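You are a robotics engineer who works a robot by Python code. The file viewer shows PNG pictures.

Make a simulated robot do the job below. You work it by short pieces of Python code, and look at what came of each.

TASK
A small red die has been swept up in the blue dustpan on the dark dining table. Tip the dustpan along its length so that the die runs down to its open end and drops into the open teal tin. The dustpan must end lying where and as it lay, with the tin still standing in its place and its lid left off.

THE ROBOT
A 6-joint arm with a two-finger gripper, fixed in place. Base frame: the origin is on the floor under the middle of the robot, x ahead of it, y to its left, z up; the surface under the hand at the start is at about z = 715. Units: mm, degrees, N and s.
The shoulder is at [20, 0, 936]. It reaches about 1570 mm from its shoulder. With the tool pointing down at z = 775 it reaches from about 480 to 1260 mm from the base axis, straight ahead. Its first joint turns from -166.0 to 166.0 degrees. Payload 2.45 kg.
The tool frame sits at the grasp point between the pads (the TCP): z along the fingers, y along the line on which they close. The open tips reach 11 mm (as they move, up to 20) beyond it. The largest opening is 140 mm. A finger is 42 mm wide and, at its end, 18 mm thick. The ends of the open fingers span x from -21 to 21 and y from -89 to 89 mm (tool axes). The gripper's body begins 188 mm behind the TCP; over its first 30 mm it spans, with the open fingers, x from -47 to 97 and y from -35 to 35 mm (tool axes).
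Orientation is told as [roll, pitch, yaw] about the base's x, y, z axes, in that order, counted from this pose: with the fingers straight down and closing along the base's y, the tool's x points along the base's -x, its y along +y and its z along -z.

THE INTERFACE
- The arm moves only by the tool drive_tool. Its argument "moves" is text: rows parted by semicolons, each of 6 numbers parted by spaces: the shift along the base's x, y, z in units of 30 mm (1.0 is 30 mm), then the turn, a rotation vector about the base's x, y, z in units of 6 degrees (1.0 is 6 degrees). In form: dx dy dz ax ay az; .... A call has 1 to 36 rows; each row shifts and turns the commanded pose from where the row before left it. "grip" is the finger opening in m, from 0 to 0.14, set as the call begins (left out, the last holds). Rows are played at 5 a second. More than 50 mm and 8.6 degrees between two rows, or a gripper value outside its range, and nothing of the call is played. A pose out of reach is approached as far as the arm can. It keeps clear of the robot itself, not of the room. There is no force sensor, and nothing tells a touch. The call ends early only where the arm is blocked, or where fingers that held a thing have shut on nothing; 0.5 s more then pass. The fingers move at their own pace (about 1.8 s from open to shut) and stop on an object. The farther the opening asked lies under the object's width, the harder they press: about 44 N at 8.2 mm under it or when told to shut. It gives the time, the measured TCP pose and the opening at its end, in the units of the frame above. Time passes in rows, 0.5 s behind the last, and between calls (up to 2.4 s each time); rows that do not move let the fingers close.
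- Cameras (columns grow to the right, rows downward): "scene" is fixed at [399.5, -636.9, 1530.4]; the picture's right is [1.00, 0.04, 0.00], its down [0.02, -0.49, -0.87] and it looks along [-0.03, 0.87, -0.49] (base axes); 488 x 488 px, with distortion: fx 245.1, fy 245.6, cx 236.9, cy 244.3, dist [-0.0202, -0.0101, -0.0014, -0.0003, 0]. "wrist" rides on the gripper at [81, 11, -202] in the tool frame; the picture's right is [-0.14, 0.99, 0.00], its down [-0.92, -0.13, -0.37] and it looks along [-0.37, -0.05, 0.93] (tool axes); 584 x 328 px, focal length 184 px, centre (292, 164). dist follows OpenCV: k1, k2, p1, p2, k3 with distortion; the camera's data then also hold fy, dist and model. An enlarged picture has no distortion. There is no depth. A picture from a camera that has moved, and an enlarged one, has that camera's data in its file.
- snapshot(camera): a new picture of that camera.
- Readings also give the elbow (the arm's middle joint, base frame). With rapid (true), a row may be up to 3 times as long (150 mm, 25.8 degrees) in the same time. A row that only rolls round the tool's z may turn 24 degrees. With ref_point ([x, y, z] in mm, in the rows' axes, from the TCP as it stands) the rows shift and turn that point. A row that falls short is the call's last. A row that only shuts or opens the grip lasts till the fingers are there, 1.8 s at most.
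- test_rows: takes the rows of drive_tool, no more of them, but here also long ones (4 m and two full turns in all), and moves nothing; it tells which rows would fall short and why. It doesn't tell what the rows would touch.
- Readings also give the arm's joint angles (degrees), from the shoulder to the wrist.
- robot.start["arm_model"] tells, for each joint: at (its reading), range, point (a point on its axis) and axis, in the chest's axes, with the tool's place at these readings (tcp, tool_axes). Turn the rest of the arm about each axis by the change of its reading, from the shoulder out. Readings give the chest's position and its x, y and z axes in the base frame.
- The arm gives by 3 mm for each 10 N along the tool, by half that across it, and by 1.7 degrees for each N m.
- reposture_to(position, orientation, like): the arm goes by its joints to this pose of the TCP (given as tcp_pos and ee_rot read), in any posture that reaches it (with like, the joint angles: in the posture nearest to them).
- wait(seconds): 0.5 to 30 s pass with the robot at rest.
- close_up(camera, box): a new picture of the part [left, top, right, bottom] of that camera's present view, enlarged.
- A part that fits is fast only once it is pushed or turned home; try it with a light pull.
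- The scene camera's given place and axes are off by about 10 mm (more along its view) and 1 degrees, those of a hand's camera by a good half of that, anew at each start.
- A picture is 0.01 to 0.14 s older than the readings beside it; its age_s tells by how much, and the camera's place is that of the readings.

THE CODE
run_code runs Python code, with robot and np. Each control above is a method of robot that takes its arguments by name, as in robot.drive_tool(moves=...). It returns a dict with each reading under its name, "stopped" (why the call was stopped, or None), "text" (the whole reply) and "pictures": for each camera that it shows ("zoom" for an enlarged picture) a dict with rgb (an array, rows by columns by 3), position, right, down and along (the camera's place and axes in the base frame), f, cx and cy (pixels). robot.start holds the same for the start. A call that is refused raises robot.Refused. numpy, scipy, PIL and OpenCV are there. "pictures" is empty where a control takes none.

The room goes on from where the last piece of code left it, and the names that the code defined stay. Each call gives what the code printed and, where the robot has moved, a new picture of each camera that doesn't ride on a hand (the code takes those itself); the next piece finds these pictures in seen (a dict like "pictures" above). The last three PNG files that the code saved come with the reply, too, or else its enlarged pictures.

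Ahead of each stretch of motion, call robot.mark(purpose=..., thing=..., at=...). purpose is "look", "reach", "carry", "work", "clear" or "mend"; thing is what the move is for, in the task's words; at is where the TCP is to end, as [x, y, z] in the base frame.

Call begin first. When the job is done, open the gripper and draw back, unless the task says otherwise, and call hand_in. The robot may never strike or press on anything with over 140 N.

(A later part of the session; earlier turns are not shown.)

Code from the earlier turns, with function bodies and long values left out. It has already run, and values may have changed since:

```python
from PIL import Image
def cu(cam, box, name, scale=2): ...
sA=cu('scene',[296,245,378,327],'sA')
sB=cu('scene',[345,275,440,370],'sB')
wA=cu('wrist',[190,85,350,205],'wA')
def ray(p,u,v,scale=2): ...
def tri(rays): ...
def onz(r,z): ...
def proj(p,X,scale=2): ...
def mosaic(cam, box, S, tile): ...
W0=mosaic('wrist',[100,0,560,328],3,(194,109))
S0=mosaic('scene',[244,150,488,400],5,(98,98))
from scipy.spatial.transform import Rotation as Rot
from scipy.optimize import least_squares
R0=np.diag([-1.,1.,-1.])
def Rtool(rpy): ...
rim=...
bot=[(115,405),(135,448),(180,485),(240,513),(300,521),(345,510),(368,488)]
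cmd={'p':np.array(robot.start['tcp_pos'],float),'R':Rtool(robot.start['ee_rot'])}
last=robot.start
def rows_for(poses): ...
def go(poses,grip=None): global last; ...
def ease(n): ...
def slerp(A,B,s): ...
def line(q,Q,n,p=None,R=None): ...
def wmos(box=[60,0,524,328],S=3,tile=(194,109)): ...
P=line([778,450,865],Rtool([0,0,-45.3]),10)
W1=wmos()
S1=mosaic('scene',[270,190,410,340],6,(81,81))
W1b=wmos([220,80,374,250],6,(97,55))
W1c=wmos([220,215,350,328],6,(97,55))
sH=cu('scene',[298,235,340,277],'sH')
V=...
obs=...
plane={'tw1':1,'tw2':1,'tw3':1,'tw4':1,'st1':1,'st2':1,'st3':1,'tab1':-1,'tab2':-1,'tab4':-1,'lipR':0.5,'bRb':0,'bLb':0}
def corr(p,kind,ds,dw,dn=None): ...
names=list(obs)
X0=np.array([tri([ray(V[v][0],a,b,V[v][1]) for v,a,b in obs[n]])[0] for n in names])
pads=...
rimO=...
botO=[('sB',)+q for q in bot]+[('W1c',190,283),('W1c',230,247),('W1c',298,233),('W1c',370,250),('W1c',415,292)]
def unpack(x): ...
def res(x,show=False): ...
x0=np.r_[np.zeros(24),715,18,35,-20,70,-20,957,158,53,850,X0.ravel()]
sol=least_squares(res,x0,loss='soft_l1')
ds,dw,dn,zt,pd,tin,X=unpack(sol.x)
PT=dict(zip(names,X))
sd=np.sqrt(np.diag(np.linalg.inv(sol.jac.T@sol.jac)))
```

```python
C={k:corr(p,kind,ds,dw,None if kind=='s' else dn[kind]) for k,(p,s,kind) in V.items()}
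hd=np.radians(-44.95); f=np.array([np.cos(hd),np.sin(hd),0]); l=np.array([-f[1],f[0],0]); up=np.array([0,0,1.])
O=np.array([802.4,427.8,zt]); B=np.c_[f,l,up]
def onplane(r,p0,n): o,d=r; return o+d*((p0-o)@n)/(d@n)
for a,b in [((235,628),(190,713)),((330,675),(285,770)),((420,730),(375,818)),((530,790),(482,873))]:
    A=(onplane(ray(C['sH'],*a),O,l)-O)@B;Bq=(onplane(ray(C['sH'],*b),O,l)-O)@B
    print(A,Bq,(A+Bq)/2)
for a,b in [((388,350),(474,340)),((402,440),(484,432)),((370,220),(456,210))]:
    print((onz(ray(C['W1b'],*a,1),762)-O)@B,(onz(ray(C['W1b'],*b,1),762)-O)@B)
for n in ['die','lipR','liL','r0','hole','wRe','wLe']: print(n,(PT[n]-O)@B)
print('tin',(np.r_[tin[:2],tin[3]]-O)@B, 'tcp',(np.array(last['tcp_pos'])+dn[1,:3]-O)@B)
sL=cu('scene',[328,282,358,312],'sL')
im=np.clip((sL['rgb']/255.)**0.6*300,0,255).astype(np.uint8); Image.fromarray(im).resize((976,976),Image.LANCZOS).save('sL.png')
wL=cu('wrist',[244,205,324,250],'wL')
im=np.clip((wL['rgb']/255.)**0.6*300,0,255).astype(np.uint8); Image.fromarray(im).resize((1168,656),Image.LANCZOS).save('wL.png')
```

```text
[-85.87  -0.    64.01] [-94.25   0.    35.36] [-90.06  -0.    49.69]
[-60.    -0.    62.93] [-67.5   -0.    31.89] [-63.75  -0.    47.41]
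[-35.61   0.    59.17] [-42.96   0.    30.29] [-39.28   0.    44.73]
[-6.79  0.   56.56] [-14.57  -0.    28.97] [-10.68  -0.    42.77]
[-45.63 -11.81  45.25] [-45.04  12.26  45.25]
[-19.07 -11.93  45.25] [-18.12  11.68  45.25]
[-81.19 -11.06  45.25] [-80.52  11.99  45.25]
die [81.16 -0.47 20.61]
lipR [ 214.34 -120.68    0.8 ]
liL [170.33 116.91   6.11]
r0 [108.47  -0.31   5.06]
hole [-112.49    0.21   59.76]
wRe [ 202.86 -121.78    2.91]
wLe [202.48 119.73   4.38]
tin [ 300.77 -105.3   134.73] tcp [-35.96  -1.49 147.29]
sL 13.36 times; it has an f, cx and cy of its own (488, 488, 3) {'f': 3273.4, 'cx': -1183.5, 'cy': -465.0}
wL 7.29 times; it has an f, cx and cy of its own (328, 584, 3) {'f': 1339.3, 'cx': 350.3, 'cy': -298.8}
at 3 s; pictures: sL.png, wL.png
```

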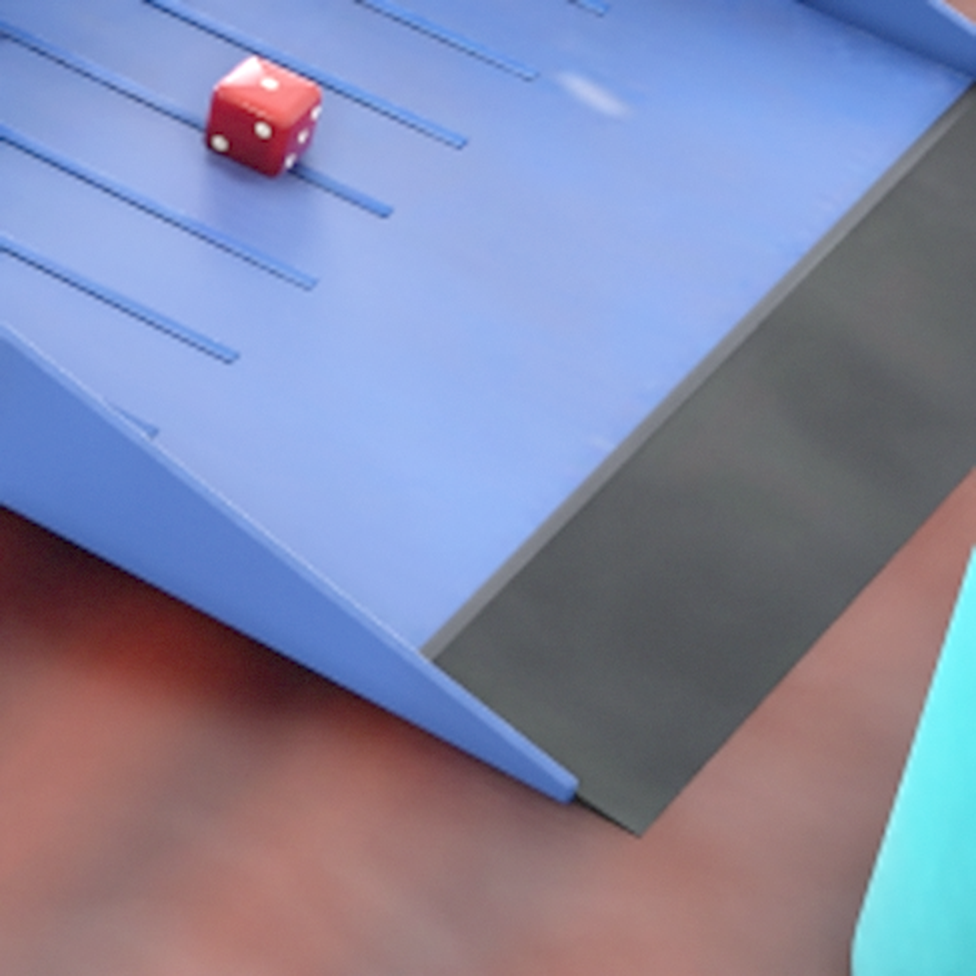

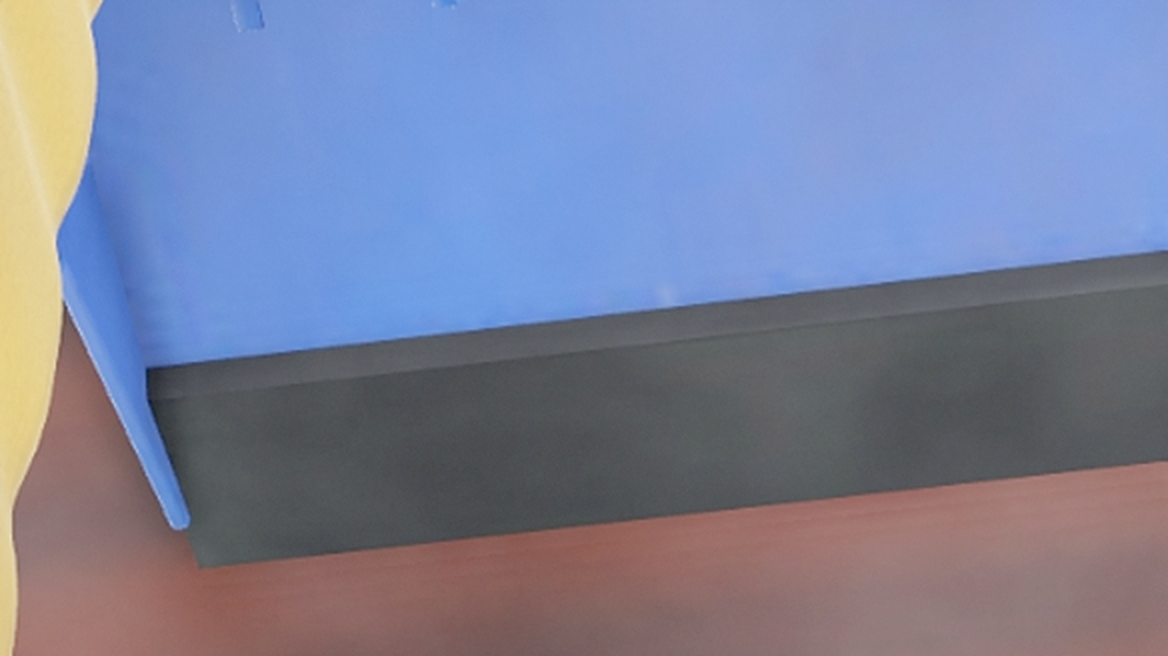

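```python
G=cmd['p']+l*1.4+up*(44.0-147.3); RG=Rtool([0,0,-45.1])
robot.mark(purpose="reach",thing="blue dustpan's handle",at=[float(v) for v in G])
r=go(line(G,RG,7))
r=go([(G,RG)],grip=0.0)
W2=wmos([160,60,430,328],4,(146,82)); Image.fromarray(W2['rgb']).save('W2.png')
s2=cu('scene',[296,245,378,327],'s2')
```

```text
t: 4.8
tcp_pos: [775.7, 452.2, 760.8]
ee_rot: [0.1, 0.0, -45.2]
finger_gap: 69.8
joint angles: [-31.6, 36.8, 0.0, 101.2, -1.0, 41.0, 77.6]
elbow: [410.1, 240.3, 1465.4]
joints allow a turn about the tool's z of: [90.0, -240.0]
chest position: [18.5, -1.2, 941.1]
chest axes: [[0.9998, 0.0002, -0.0205], [-0.0001, 1.0, 0.0007], [0.0205, -0.0007, 0.9998]]
cmd [778.99 450.99 761.7 ] [  0.    0.  -45.1] stopped None
t: 6.6
tcp_pos: [775.5, 451.8, 760.8]
ee_rot: [-0.2, 0.0, -44.9]
finger_gap: 21.9
joint angles: [-31.7, 36.9, 0.0, 101.0, -1.1, 41.3, 77.6]
elbow: [408.2, 241.9, 1466.4]
joints allow a turn about the tool's z of: [90.0, -240.0]
chest position: [18.5, -1.2, 941.1]
chest axes: [[0.9998, 0.0002, -0.0205], [-0.0001, 1.0, 0.0008], [0.0205, -0.0008, 0.9998]]
cmd [778.99 450.99 761.7 ] [  0.    0.  -45.1] stopped None
s2 5.83 times; it has an f, cx and cy of its own (488, 488, 3) {'f': 1428.1, 'cx': -345.2, 'cy': -2.0}
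at 7 s; pictures: scene, W2.png, s2.png
```

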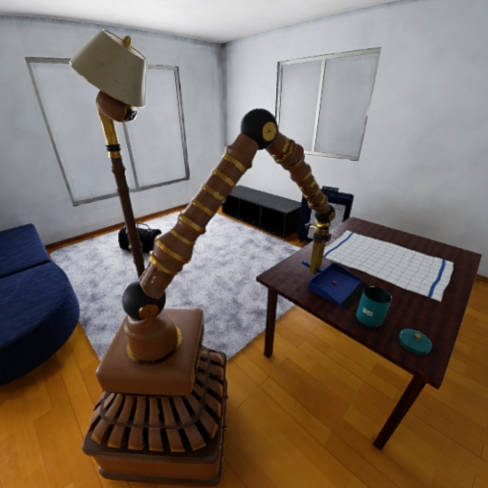

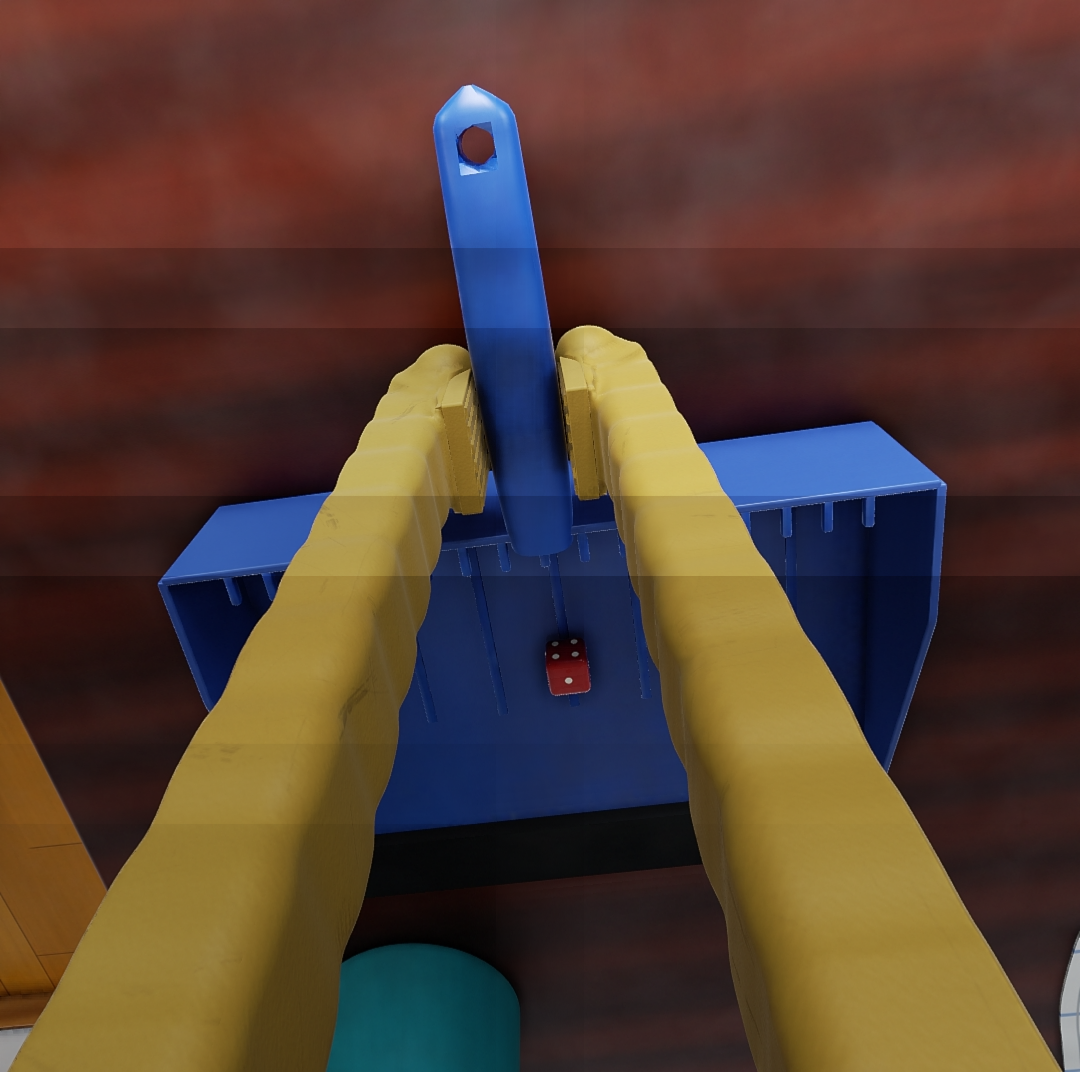

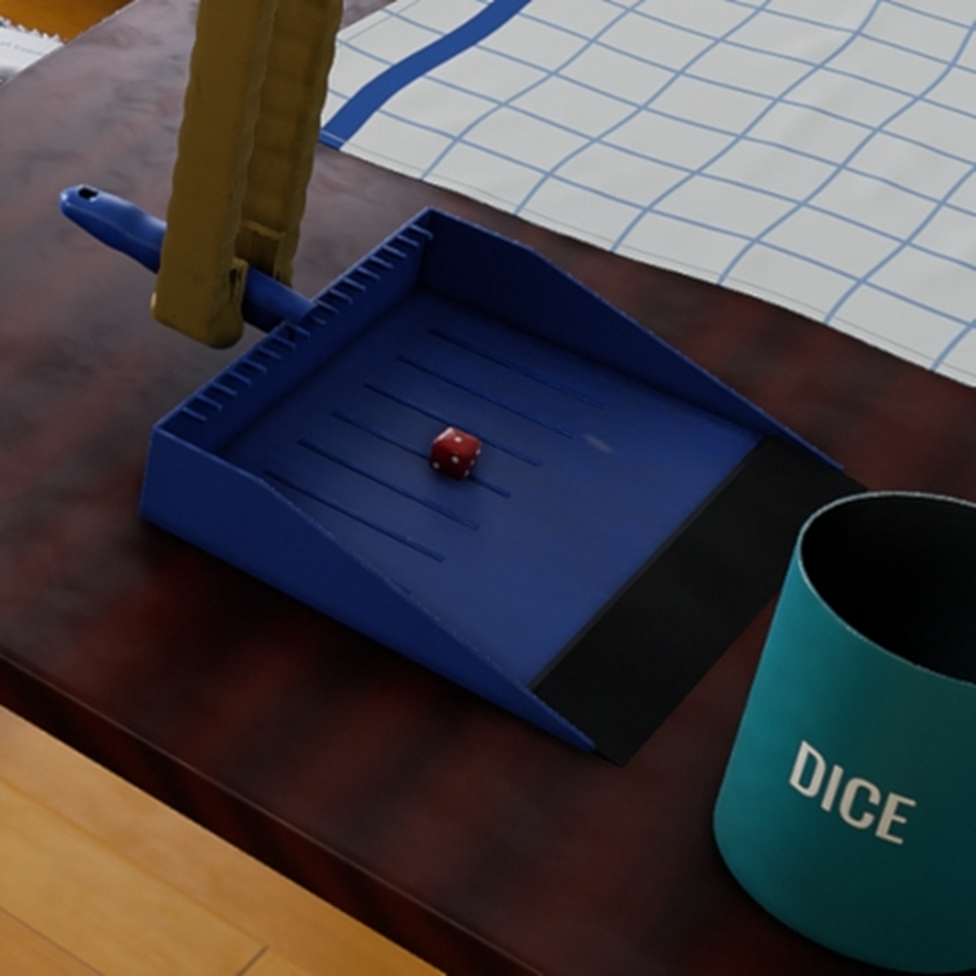

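```python
lipv=f*(214.3+36)-up*43.5   # lip middle from TCP, base axes at the grasp
LIP=np.r_[tin[:2],tin[3]+22]-f*24
off=G-(O+f*-36+l*-1.2+up*44)
H=LIP-lipv+off; print(H,off,(H-G)@B)
robot.mark(purpose="carry",thing="blue dustpan with the die, to the teal tin",at=[float(v) for v in H])
r=go(line(G+up*45,RG,5))
W3=wmos([160,60,430,328],4,(146,82)); Image.fromarray(W3['rgb']).save('W3.png')
s3=cu('scene',[296,245,378,327],'s3')
```

```text
[749.66 333.18 917.93] [ 2.91 -1.39  0.95] [  62.47 -104.1   156.23]
t: 8.1
tcp_pos: [775.2, 451.6, 806.3]
ee_rot: [-0.2, 0.3, -45.2]
finger_gap: 21.9
joint angles: [-31.6, 34.5, 0.0, 99.8, -0.5, 45.0, 77.2]
elbow: [390.6, 227.5, 1483.9]
joints allow a turn about the tool's z of: [90.0, -240.0]
chest position: [18.5, -1.2, 941.1]
chest axes: [[0.9998, 0.0002, -0.0205], [-0.0002, 1.0, 0.0007], [0.0205, -0.0007, 0.9998]]
cmd [778.99 450.99 806.7 ] [  0.    0.  -45.1] stopped None
s3 5.83 times; it has an f, cx and cy of its own (488, 488, 3) {'f': 1428.1, 'cx': -345.2, 'cy': -2.0}
at 8 s; pictures: scene, W3.png, s3.png
```

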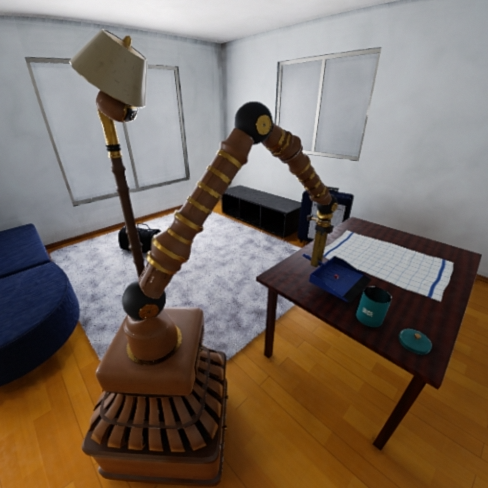

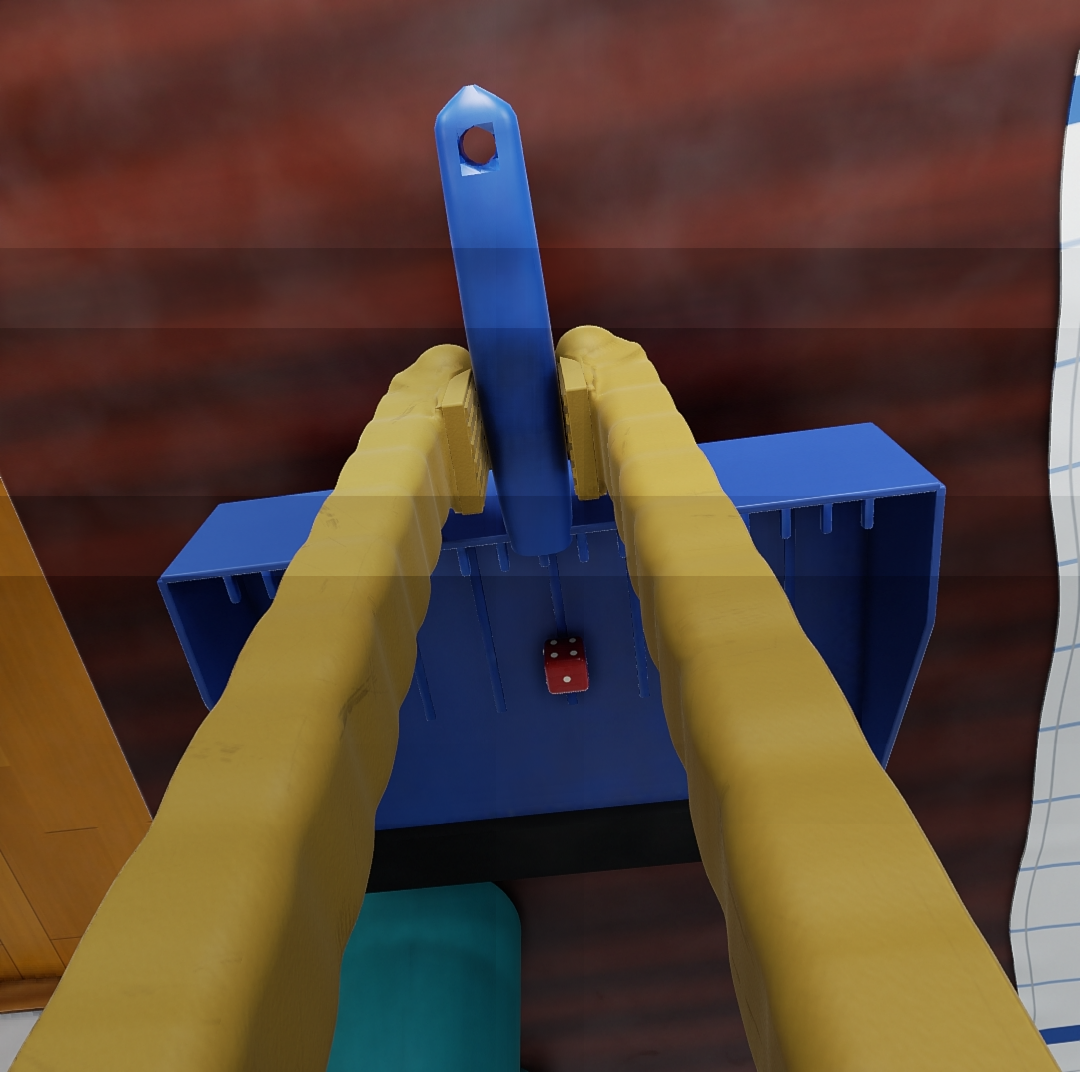

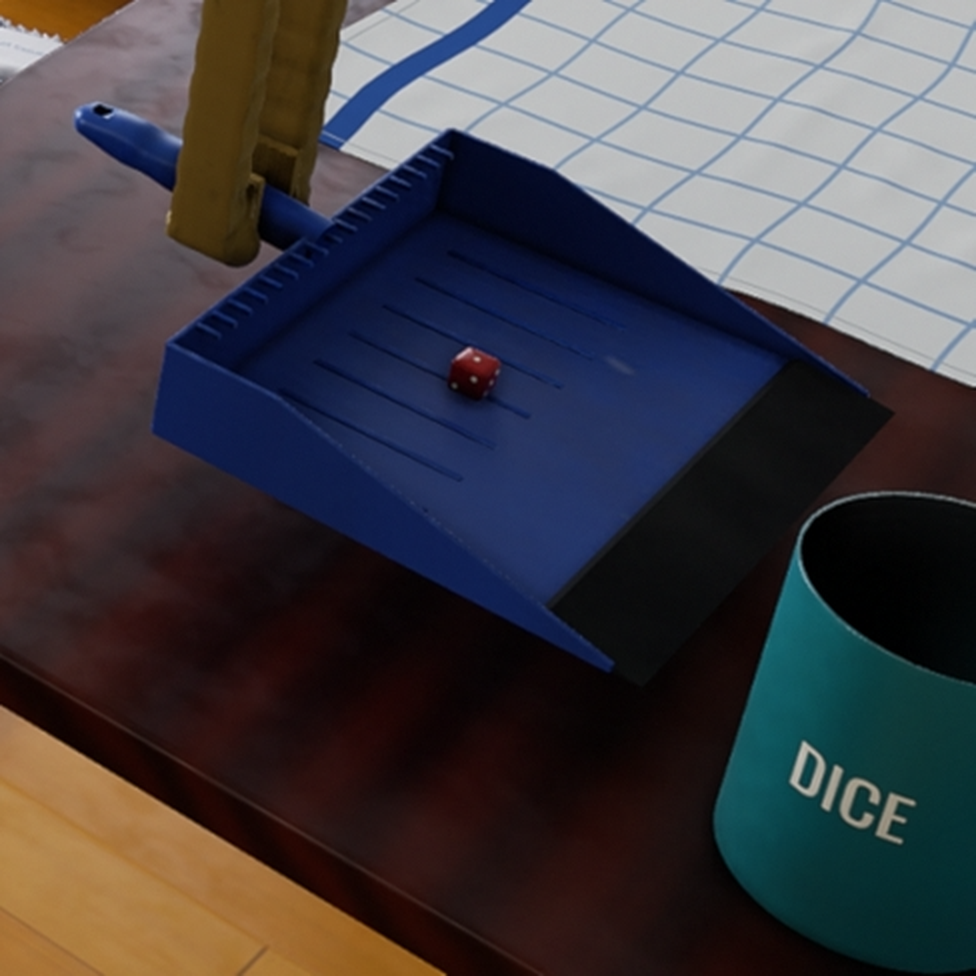

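```python
def bez(Ps,s):
    Ps=[np.array(p,float) for p in Ps]
    while len(Ps)>1: Ps=[a+(b-a)*s for a,b in zip(Ps[:-1],Ps[1:])]
    return Ps[0]
ctrl=[cmd['p'],G+up*135-l*25,G+up*170-l*90+f*5,H]
P=[(bez(ctrl,s),RG) for s in ease(12)]
r=go(P)
W4=wmos([160,60,430,328],4,(146,82)); Image.fromarray(W4['rgb']).save('W4.png')
s4=cu('scene',[308,232,408,332],'s4')
```

```text
t: 10.9
tcp_pos: [748.0, 333.9, 917.8]
ee_rot: [-0.2, -0.1, -45.2]
finger_gap: 21.9
joint angles: [-25.5, 23.5, 0.0, 105.9, -1.0, 49.7, 71.4]
elbow: [313.3, 139.8, 1560.2]
joints allow a turn about the tool's z of: [100.0, -240.0]
chest position: [18.5, -1.3, 941.1]
chest axes: [[0.9998, 0.0002, -0.0205], [-0.0001, 1.0, 0.0008], [0.0205, -0.0008, 0.9998]]
cmd [749.66 333.18 917.93] [  0.    0.  -45.1] stopped None
s4 4.73 times; it has an f, cx and cy of its own (488, 488, 3) {'f': 1160.4, 'cx': -337.4, 'cy': 61.4}
at 11 s; pictures: scene, W4.png, s4.png
```

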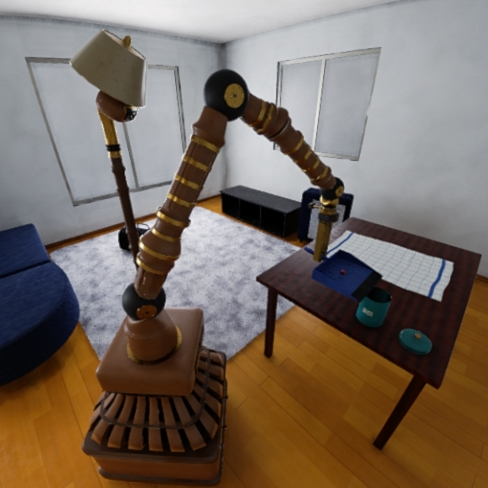

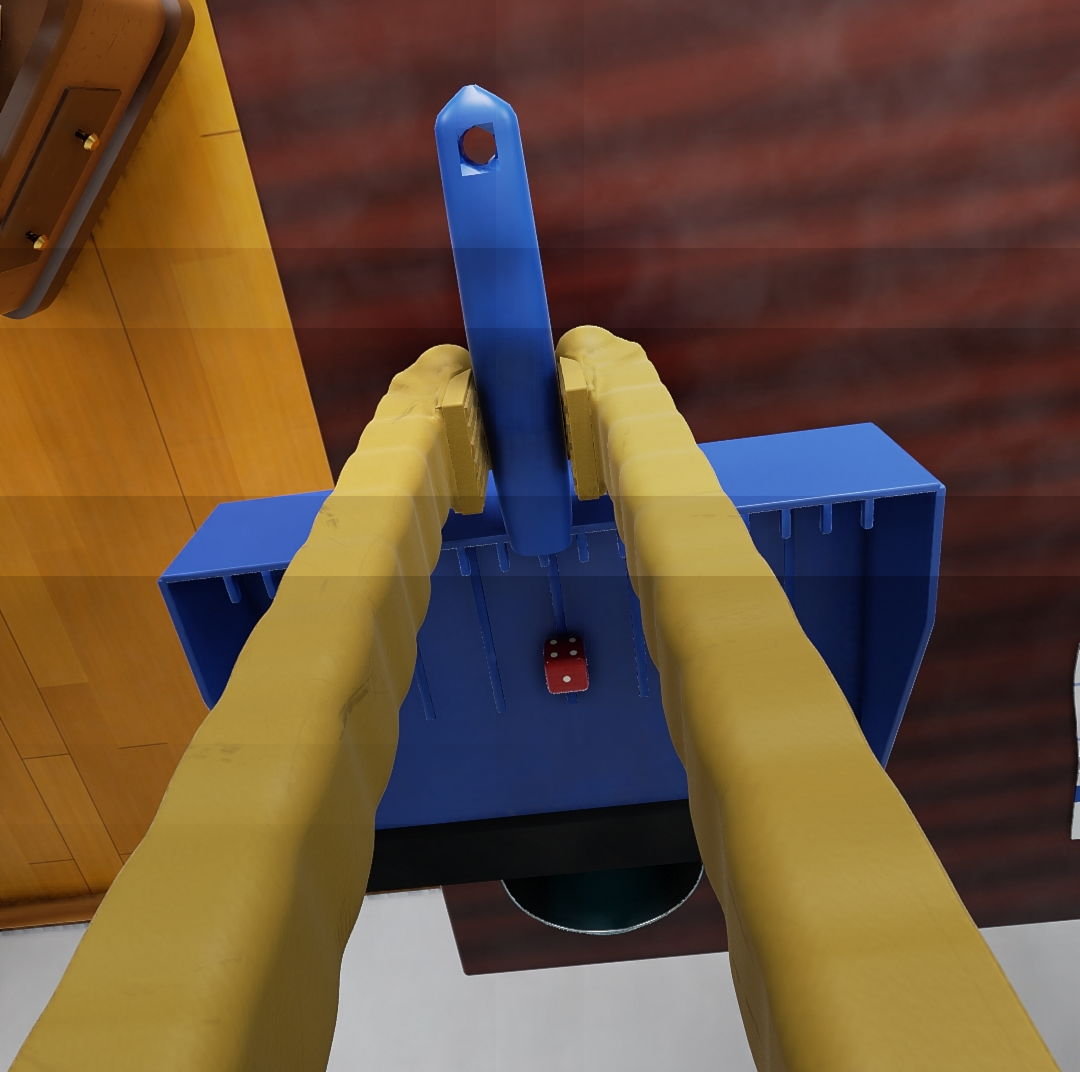

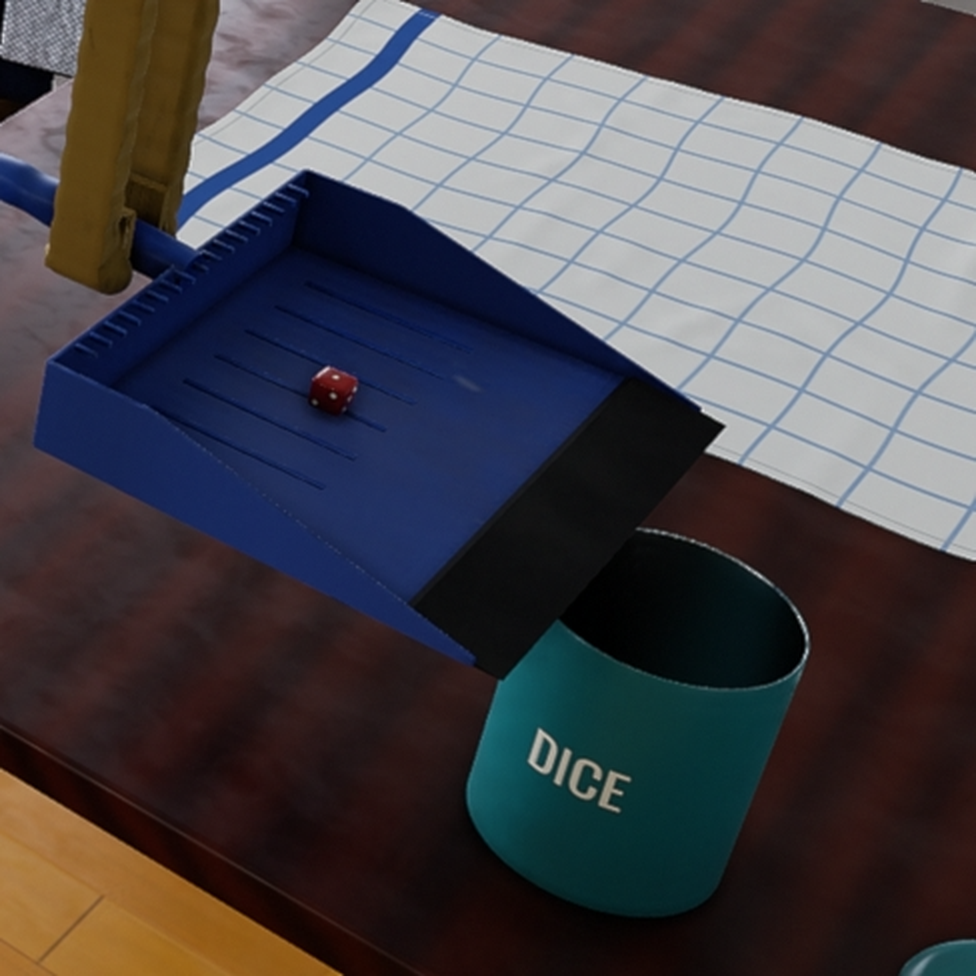

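```python
M={n:(PT[n]-O)@B for n in PT}
M['lipL']=M['lipR']*[1,-1,1]+[0,-2,0]
def fitpan(ob,x0):
    def rs(x):
        R=Rot.from_rotvec(x[3:],degrees=True).as_matrix()
        return np.concatenate([proj(c,O+B@(R@M[n]+x[:3]),s)-[a,b] for c,s,n,a,b in ob])
    s=least_squares(rs,x0,loss='soft_l1'); print('res',np.round(s.fun,1)); return s.x
c4=corr(s4,'s',ds,dw); w4=corr(W4,0,ds,dw)
wob=[('hole',479,148),('bRt',158,580),('bLt',945,486),('bRb',218,504),('bLb',872,423),('r1',501,712),('r2',431,720),('r-1',644,696)]
ob=[(c4,2,'bRt',47,361),(c4,2,'bLt',305,170),(c4,2,'bRb',34,443),(c4,2,'lipR',504,681),(c4,2,'lipL',725,426),(c4,2,'wRe',475,663),(c4,2,'wLe',702,410),(c4,2,'die',335,377),(w4,1,'die',567,679)]+[(w4,1)+q for q in wob]
x=fitpan(ob,[62,-104,156,0,0,0]);print(x)
Rp=Rot.from_rotvec(x[3:],degrees=True).as_matrix()
T=(np.r_[tin[:2],tin[3]]-O)@B
for n in('lipR','lipL','die'): print(n,Rp@M[n]+x[:3]-T)
rimW=[(503,882),(520,909),(560,929),(605,934),(650,924),(688,898),(702,868)]
for q in rimW:
    e=(onz(ray(w4,*q,1),tin[3])-O)@B-T; print(e,np.linalg.norm(e))
def tip_pose(th,dl=np.zeros(3)):
    Rr=Rot.from_rotvec(l*th,degrees=True).as_matrix()
    return (H+lipv+dl-Rr@lipv, Rr@RG)
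print(tip_pose(30)[0],tip_pose(50)[0])
print(robot.test_rows(moves=rows_for([tip_pose(t) for t in range(3,61,3)]))['text'])
```

```text
res [ 3.4 -1.4  3.1 -0.2  1.6  3.  -0.8 -0.6  1.4  1.3 -0.3  0.4  0.2 -0.9
  2.1 -0.4 -1.2 -0.3 -0.3 -1.  -1.1  0.4 -1.5 -1.2  0.5  0.5  2.4 -0.2
  0.1 -1.1  0.1 -2.8 -0.4  0.8]
[  62.9  -104.67  155.53    0.14    0.44   -0.28]
lipR [ -24.12 -121.1    19.66]
lipL [-22.95 118.26  20.23]
die [-156.55   -0.29   40.78]
[  5.86 -51.2    0.  ] 51.53229196973666
[ 27.38 -45.47   0.  ] 53.074092557149996
[ 45.9  -26.53   0.  ] 53.01830700229477
[53.21 -3.08  0.  ] 53.299392685692915
[48.57 21.51  0.  ] 53.121178282572785
[31.15 42.81  0.  ] 52.94127258575976
[ 9.74 51.28  0.  ] 52.198261875134584
[ 788.78  294.13 1037.26] [ 836.52  246.47 1094.14]
every row is in reach
at 11 s; pictures: scene
```

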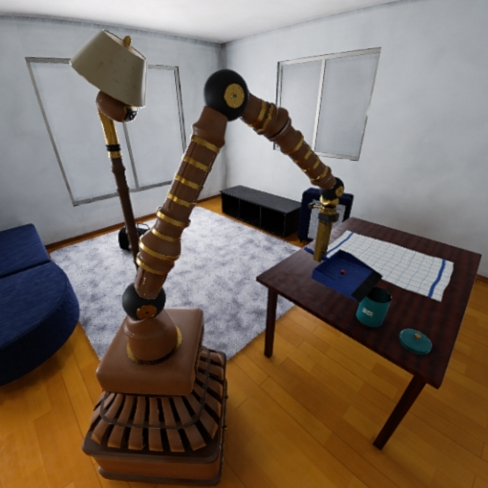

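```python
ths=[0.8,2.5,4.8,7.2,9.6,12,14,15.6,17,18.2]+list(np.arange(19.2,28.3,1.0))
def dl_of(t): return -up*11*min(1,t/14)
P=[tip_pose(t,dl_of(t)) for t in ths]
robot.mark(purpose="work",thing="tip the blue dustpan so the red die runs into the teal tin",at=[float(v) for v in P[-1][0]])
r=go(P); th=ths[-1]
W5=wmos([160,60,430,328],4,(146,82)); Image.fromarray(W5['rgb']).save('W5.png')
s5=cu('scene',[308,212,428,332],'s5')
```

```text
t: 15.5
tcp_pos: [784.4, 298.7, 1019.0]
ee_rot: [0.0, 28.4, -45.1]
finger_gap: 21.9
joint angles: [-12.8, 27.0, 0.0, 91.9, 24.1, 77.1, 48.9]
elbow: [370.8, 84.0, 1536.9]
joints allow a turn about the tool's z of: [120.0, -220.0]
chest position: [18.5, -1.3, 941.1]
chest axes: [[0.9998, 0.0002, -0.0205], [-0.0001, 1.0, 0.0008], [0.0205, -0.0008, 0.9998]]
cmd [ 785.23  297.67 1020.05] [ -0.08  28.2  -45.12] stopped None
s5 3.92 times; it has an f, cx and cy of its own (488, 488, 3) {'f': 961.3, 'cx': -279.6, 'cy': 131.5}
at 16 s; pictures: scene, W5.png, s5.png
```

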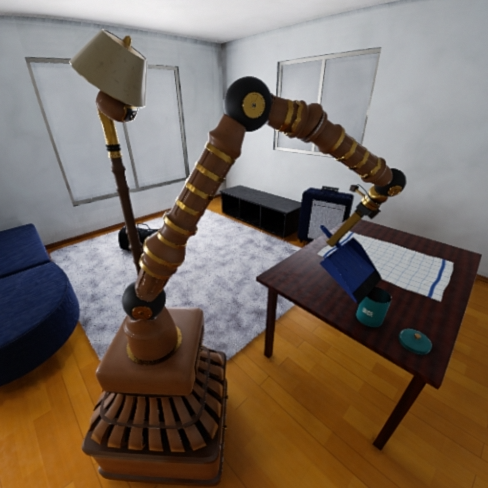

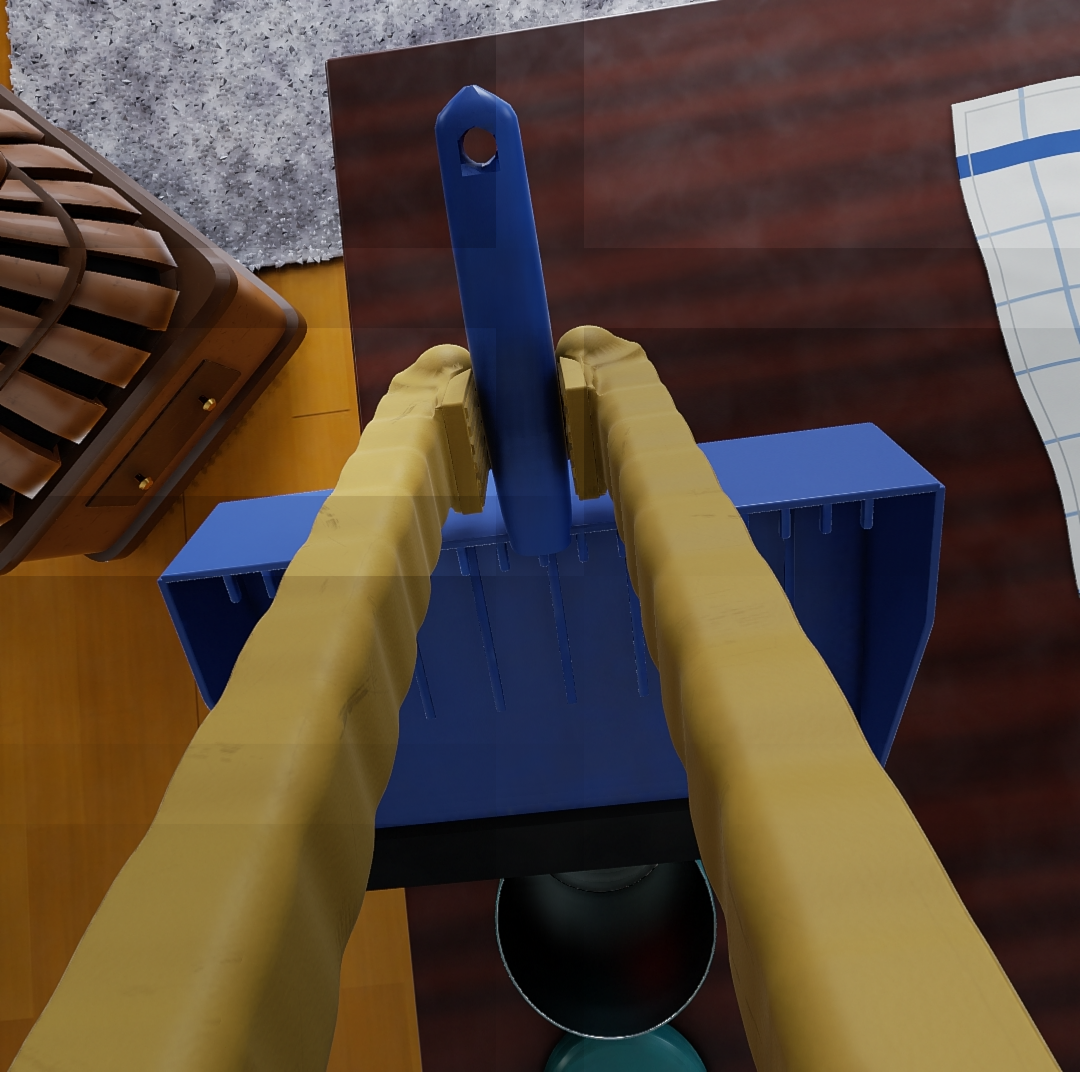

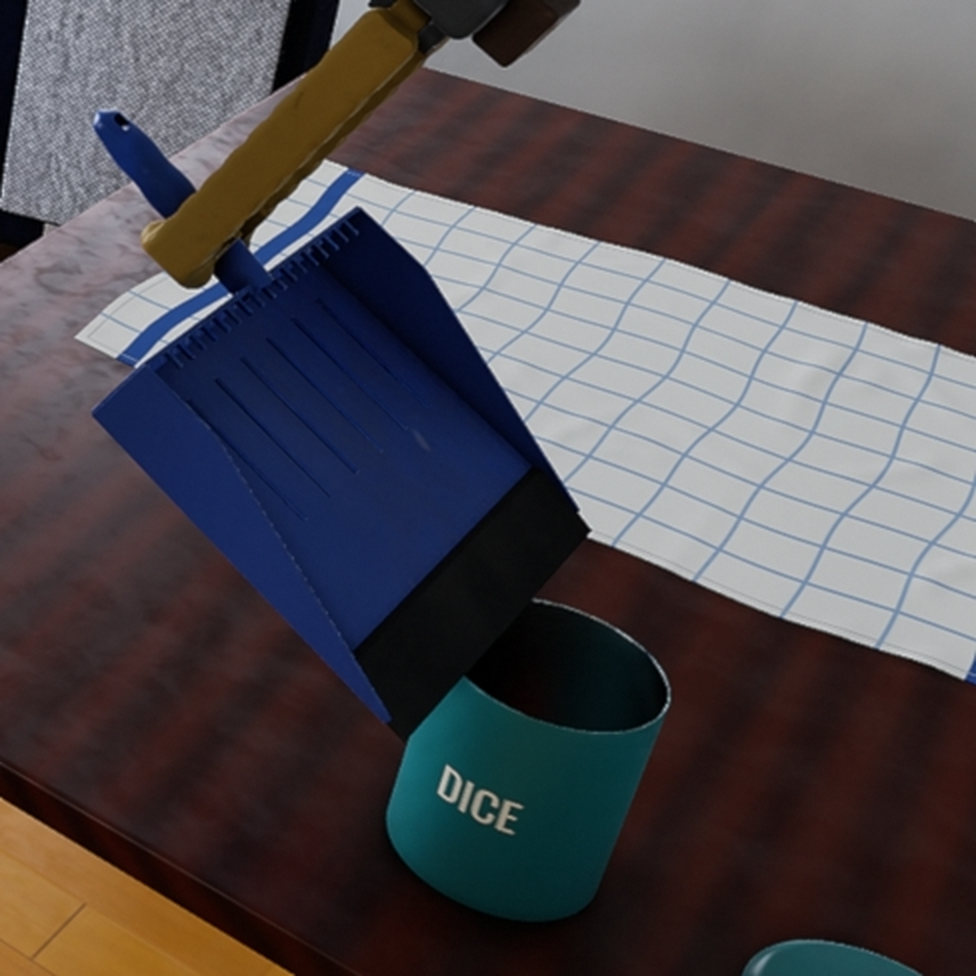

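```python
w5=cu('wrist',[255,265,367,328],'w5z')
im=np.clip((w5['rgb']/255.)**0.55*290,0,255).astype(np.uint8); Image.fromarray(im).resize((1168,656),Image.LANCZOS).save('w5z.png')
S5=mosaic('scene',[244,200,488,450],5,(98,98)); Image.fromarray(S5['rgb']).save('S5.png')
```

```text
w5z 5.21 times; it has an f, cx and cy of its own (328, 584, 3) {'f': 956.6, 'cx': 193.1, 'cy': -525.8}
at 16 s; pictures: w5z.png, S5.png
```

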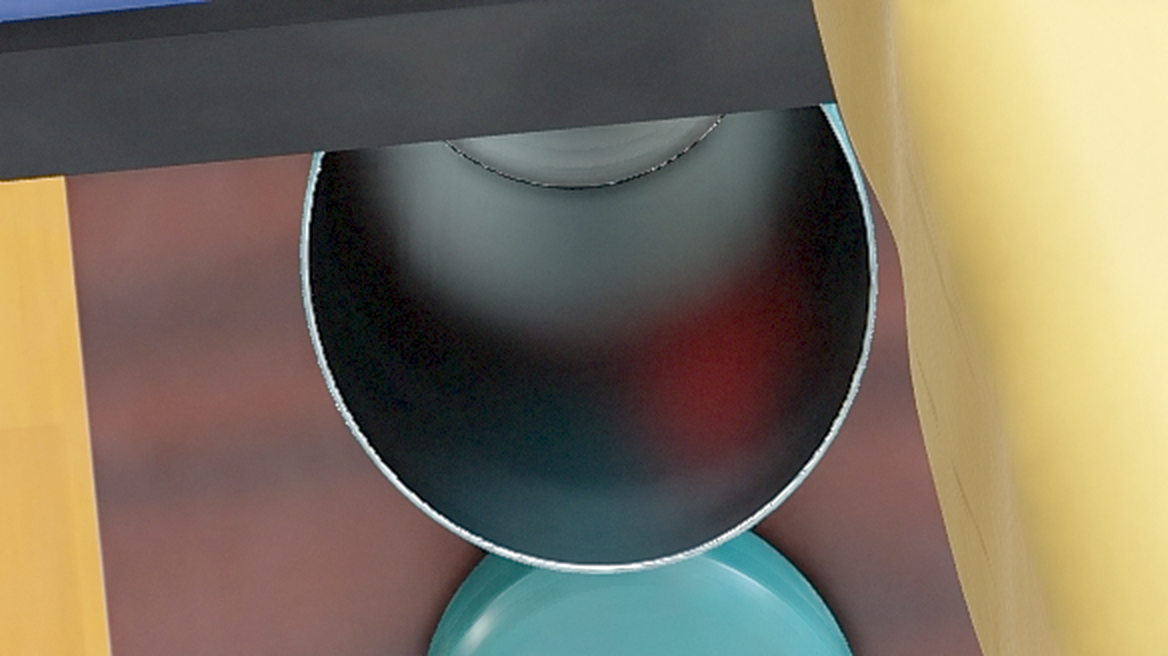

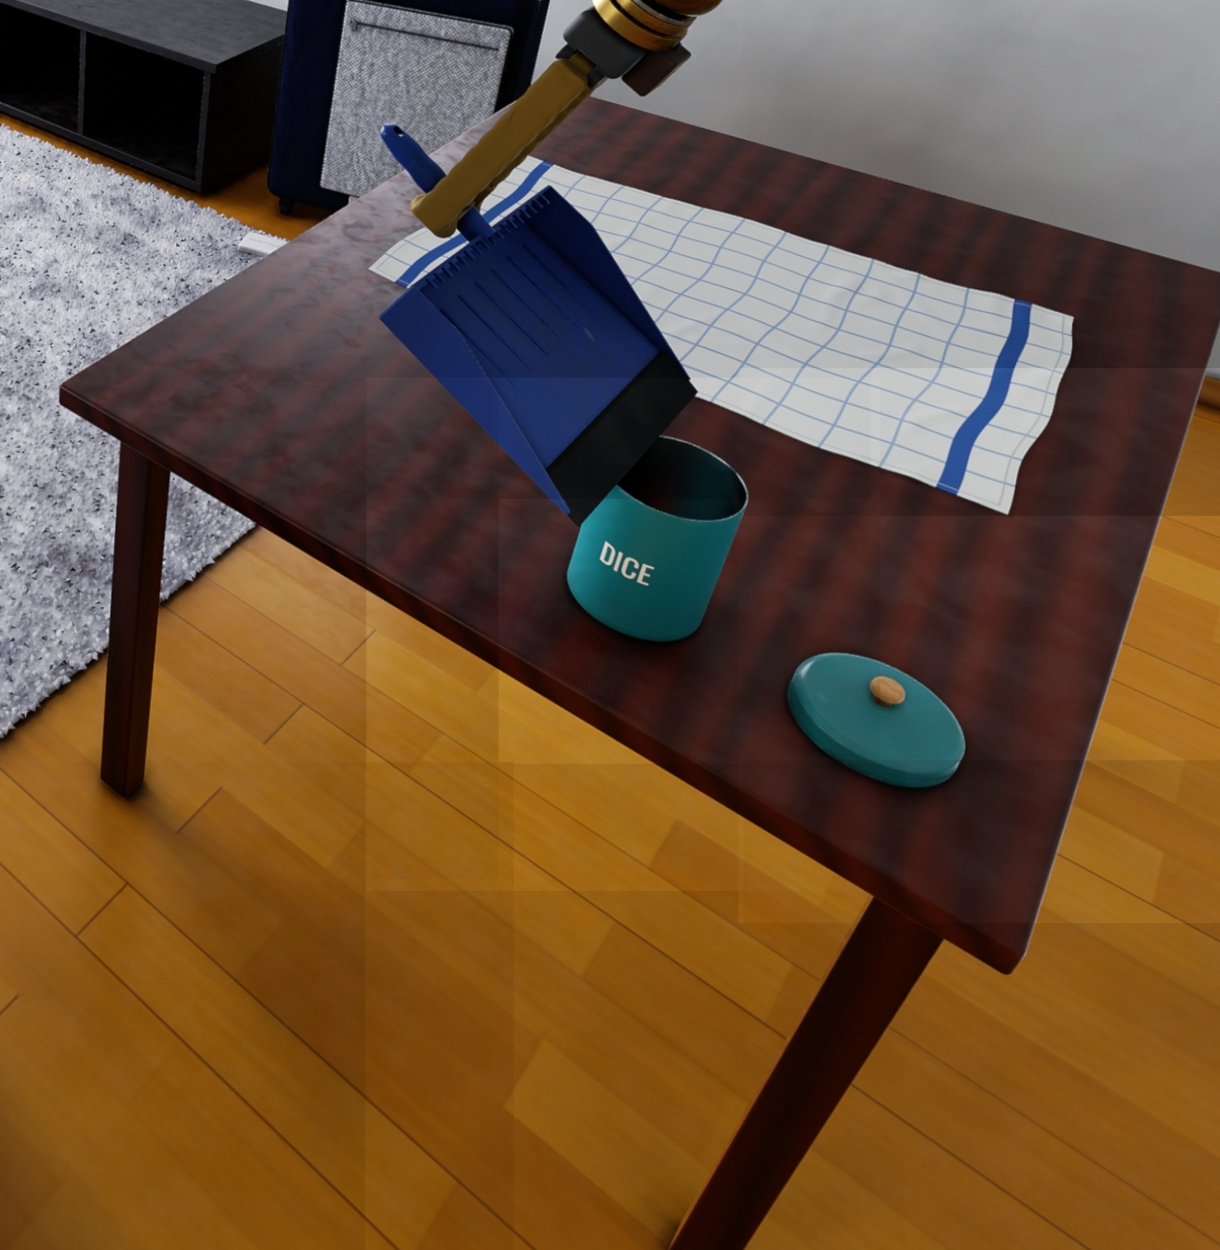

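```python
GE=G+l*1.2+up*0.3
robot.mark(purpose="carry",thing="blue dustpan, back to where it lay",at=[float(v) for v in GE])
dA=-f*42+l*8-up*2; thA=26.0
P=[tip_pose(th+(thA-th)*s, dl_of(th)+(dA-dl_of(th))*s) for s in ease(4)]
r=go(P)
w6=cu('wrist',[245,265,357,328],'w6z')
im=np.clip((w6['rgb']/255.)**0.7*270,0,255).astype(np.uint8); Image.fromarray(im).resize((1168,656),Image.LANCZOS).save('w6z.png')
```

```text
t: 16.8
tcp_pos: [754.1, 337.6, 1021.0]
ee_rot: [-0.2, 26.1, -45.1]
finger_gap: 21.9
joint angles: [-16.5, 25.1, 0.0, 94.6, 23.2, 73.8, 52.2]
elbow: [345.6, 97.1, 1550.7]
joints allow a turn about the tool's z of: [120.0, -220.0]
chest position: [18.5, -1.3, 941.1]
chest axes: [[0.9998, 0.0002, -0.0205], [-0.0001, 1.0, 0.0008], [0.0205, -0.0008, 0.9998]]
cmd [ 757.01  337.15 1021.26] [ -0.07  26.   -45.12] stopped None
w6z 5.21 times; it has an f, cx and cy of its own (328, 584, 3) {'f': 956.6, 'cx': 245.1, 'cy': -525.8}
at 17 s; pictures: scene, w6z.png
```

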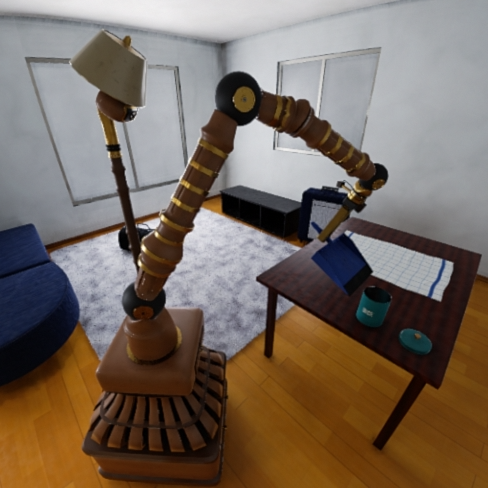

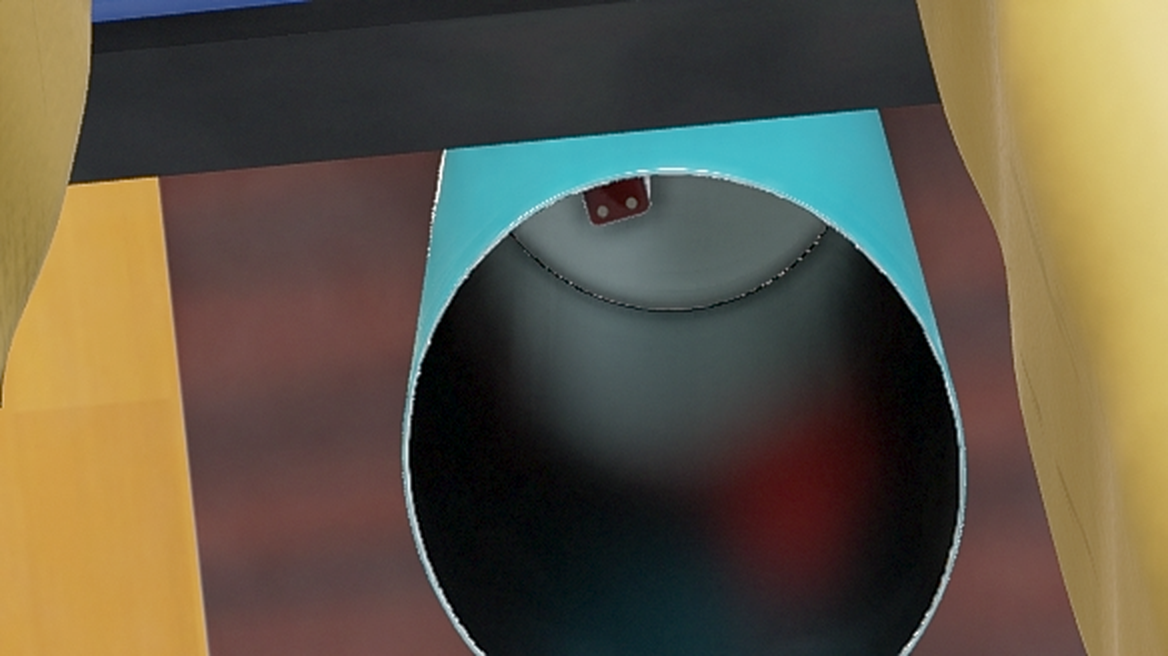

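```python
dE=GE-H
ctrl=[dA, -f*72+l*55+up*0, dE+up*75, dE+up*4]
P=[]
for s in ease(14):
    u=min(1,s/0.92)
    P.append(tip_pose(thA*(1-u),bez(ctrl,s)))
P[-2]=(P[-2][0]+up*0.5,P[-2][1])
P+=[(GE+up*1.5,RG),(GE,RG)]
print(np.array([((p+R@RG.T@lipv-off-O)@B-T) for p,R in P]))
r=go(P)
W7=wmos([160,60,430,328],4,(146,82)); Image.fromarray(W7['rgb']).save('W7.png')
s7=cu('scene',[296,245,378,327],'s7')
```

```text
[[ -67.29   10.06   20.03]
 [ -70.63   15.83   19.58]
 [ -75.05   24.7    17.39]
 [ -79.56   35.92   12.13]
 [ -83.37   48.62    2.9 ]
 [ -86.04   61.76  -10.52]
 [ -87.49   74.27  -27.59]
 [ -87.91   85.19  -47.15]
 [ -87.68   93.8   -67.6 ]
 [ -87.21   99.78  -87.26]
 [ -86.79  103.28 -104.52]
 [ -86.55  104.84 -118.06]
 [ -86.48  105.27 -126.32]
 [ -86.47  105.3  -129.93]
 [ -86.47  105.3  -132.43]
 [ -86.47  105.3  -133.93]]
t: 20.3
tcp_pos: [777.7, 451.7, 763.2]
ee_rot: [0.0, -0.6, -45.0]
finger_gap: 21.9
joint angles: [-31.8, 36.8, 0.0, 101.1, -1.8, 40.9, 78.2]
elbow: [409.6, 240.8, 1467.9]
joints allow a turn about the tool's z of: [90.0, -240.0]
chest position: [18.5, -1.2, 941.1]
chest axes: [[0.9998, 0.0002, -0.0205], [-0.0001, 1.0, 0.0008], [0.0205, -0.0008, 0.9998]]
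cmd [779.84 451.84 762.  ] [  0.    0.  -45.1] stopped None
s7 5.83 times; it has an f, cx and cy of its own (488, 488, 3) {'f': 1428.1, 'cx': -345.2, 'cy': -2.0}
at 20 s; pictures: scene, W7.png, s7.png
```

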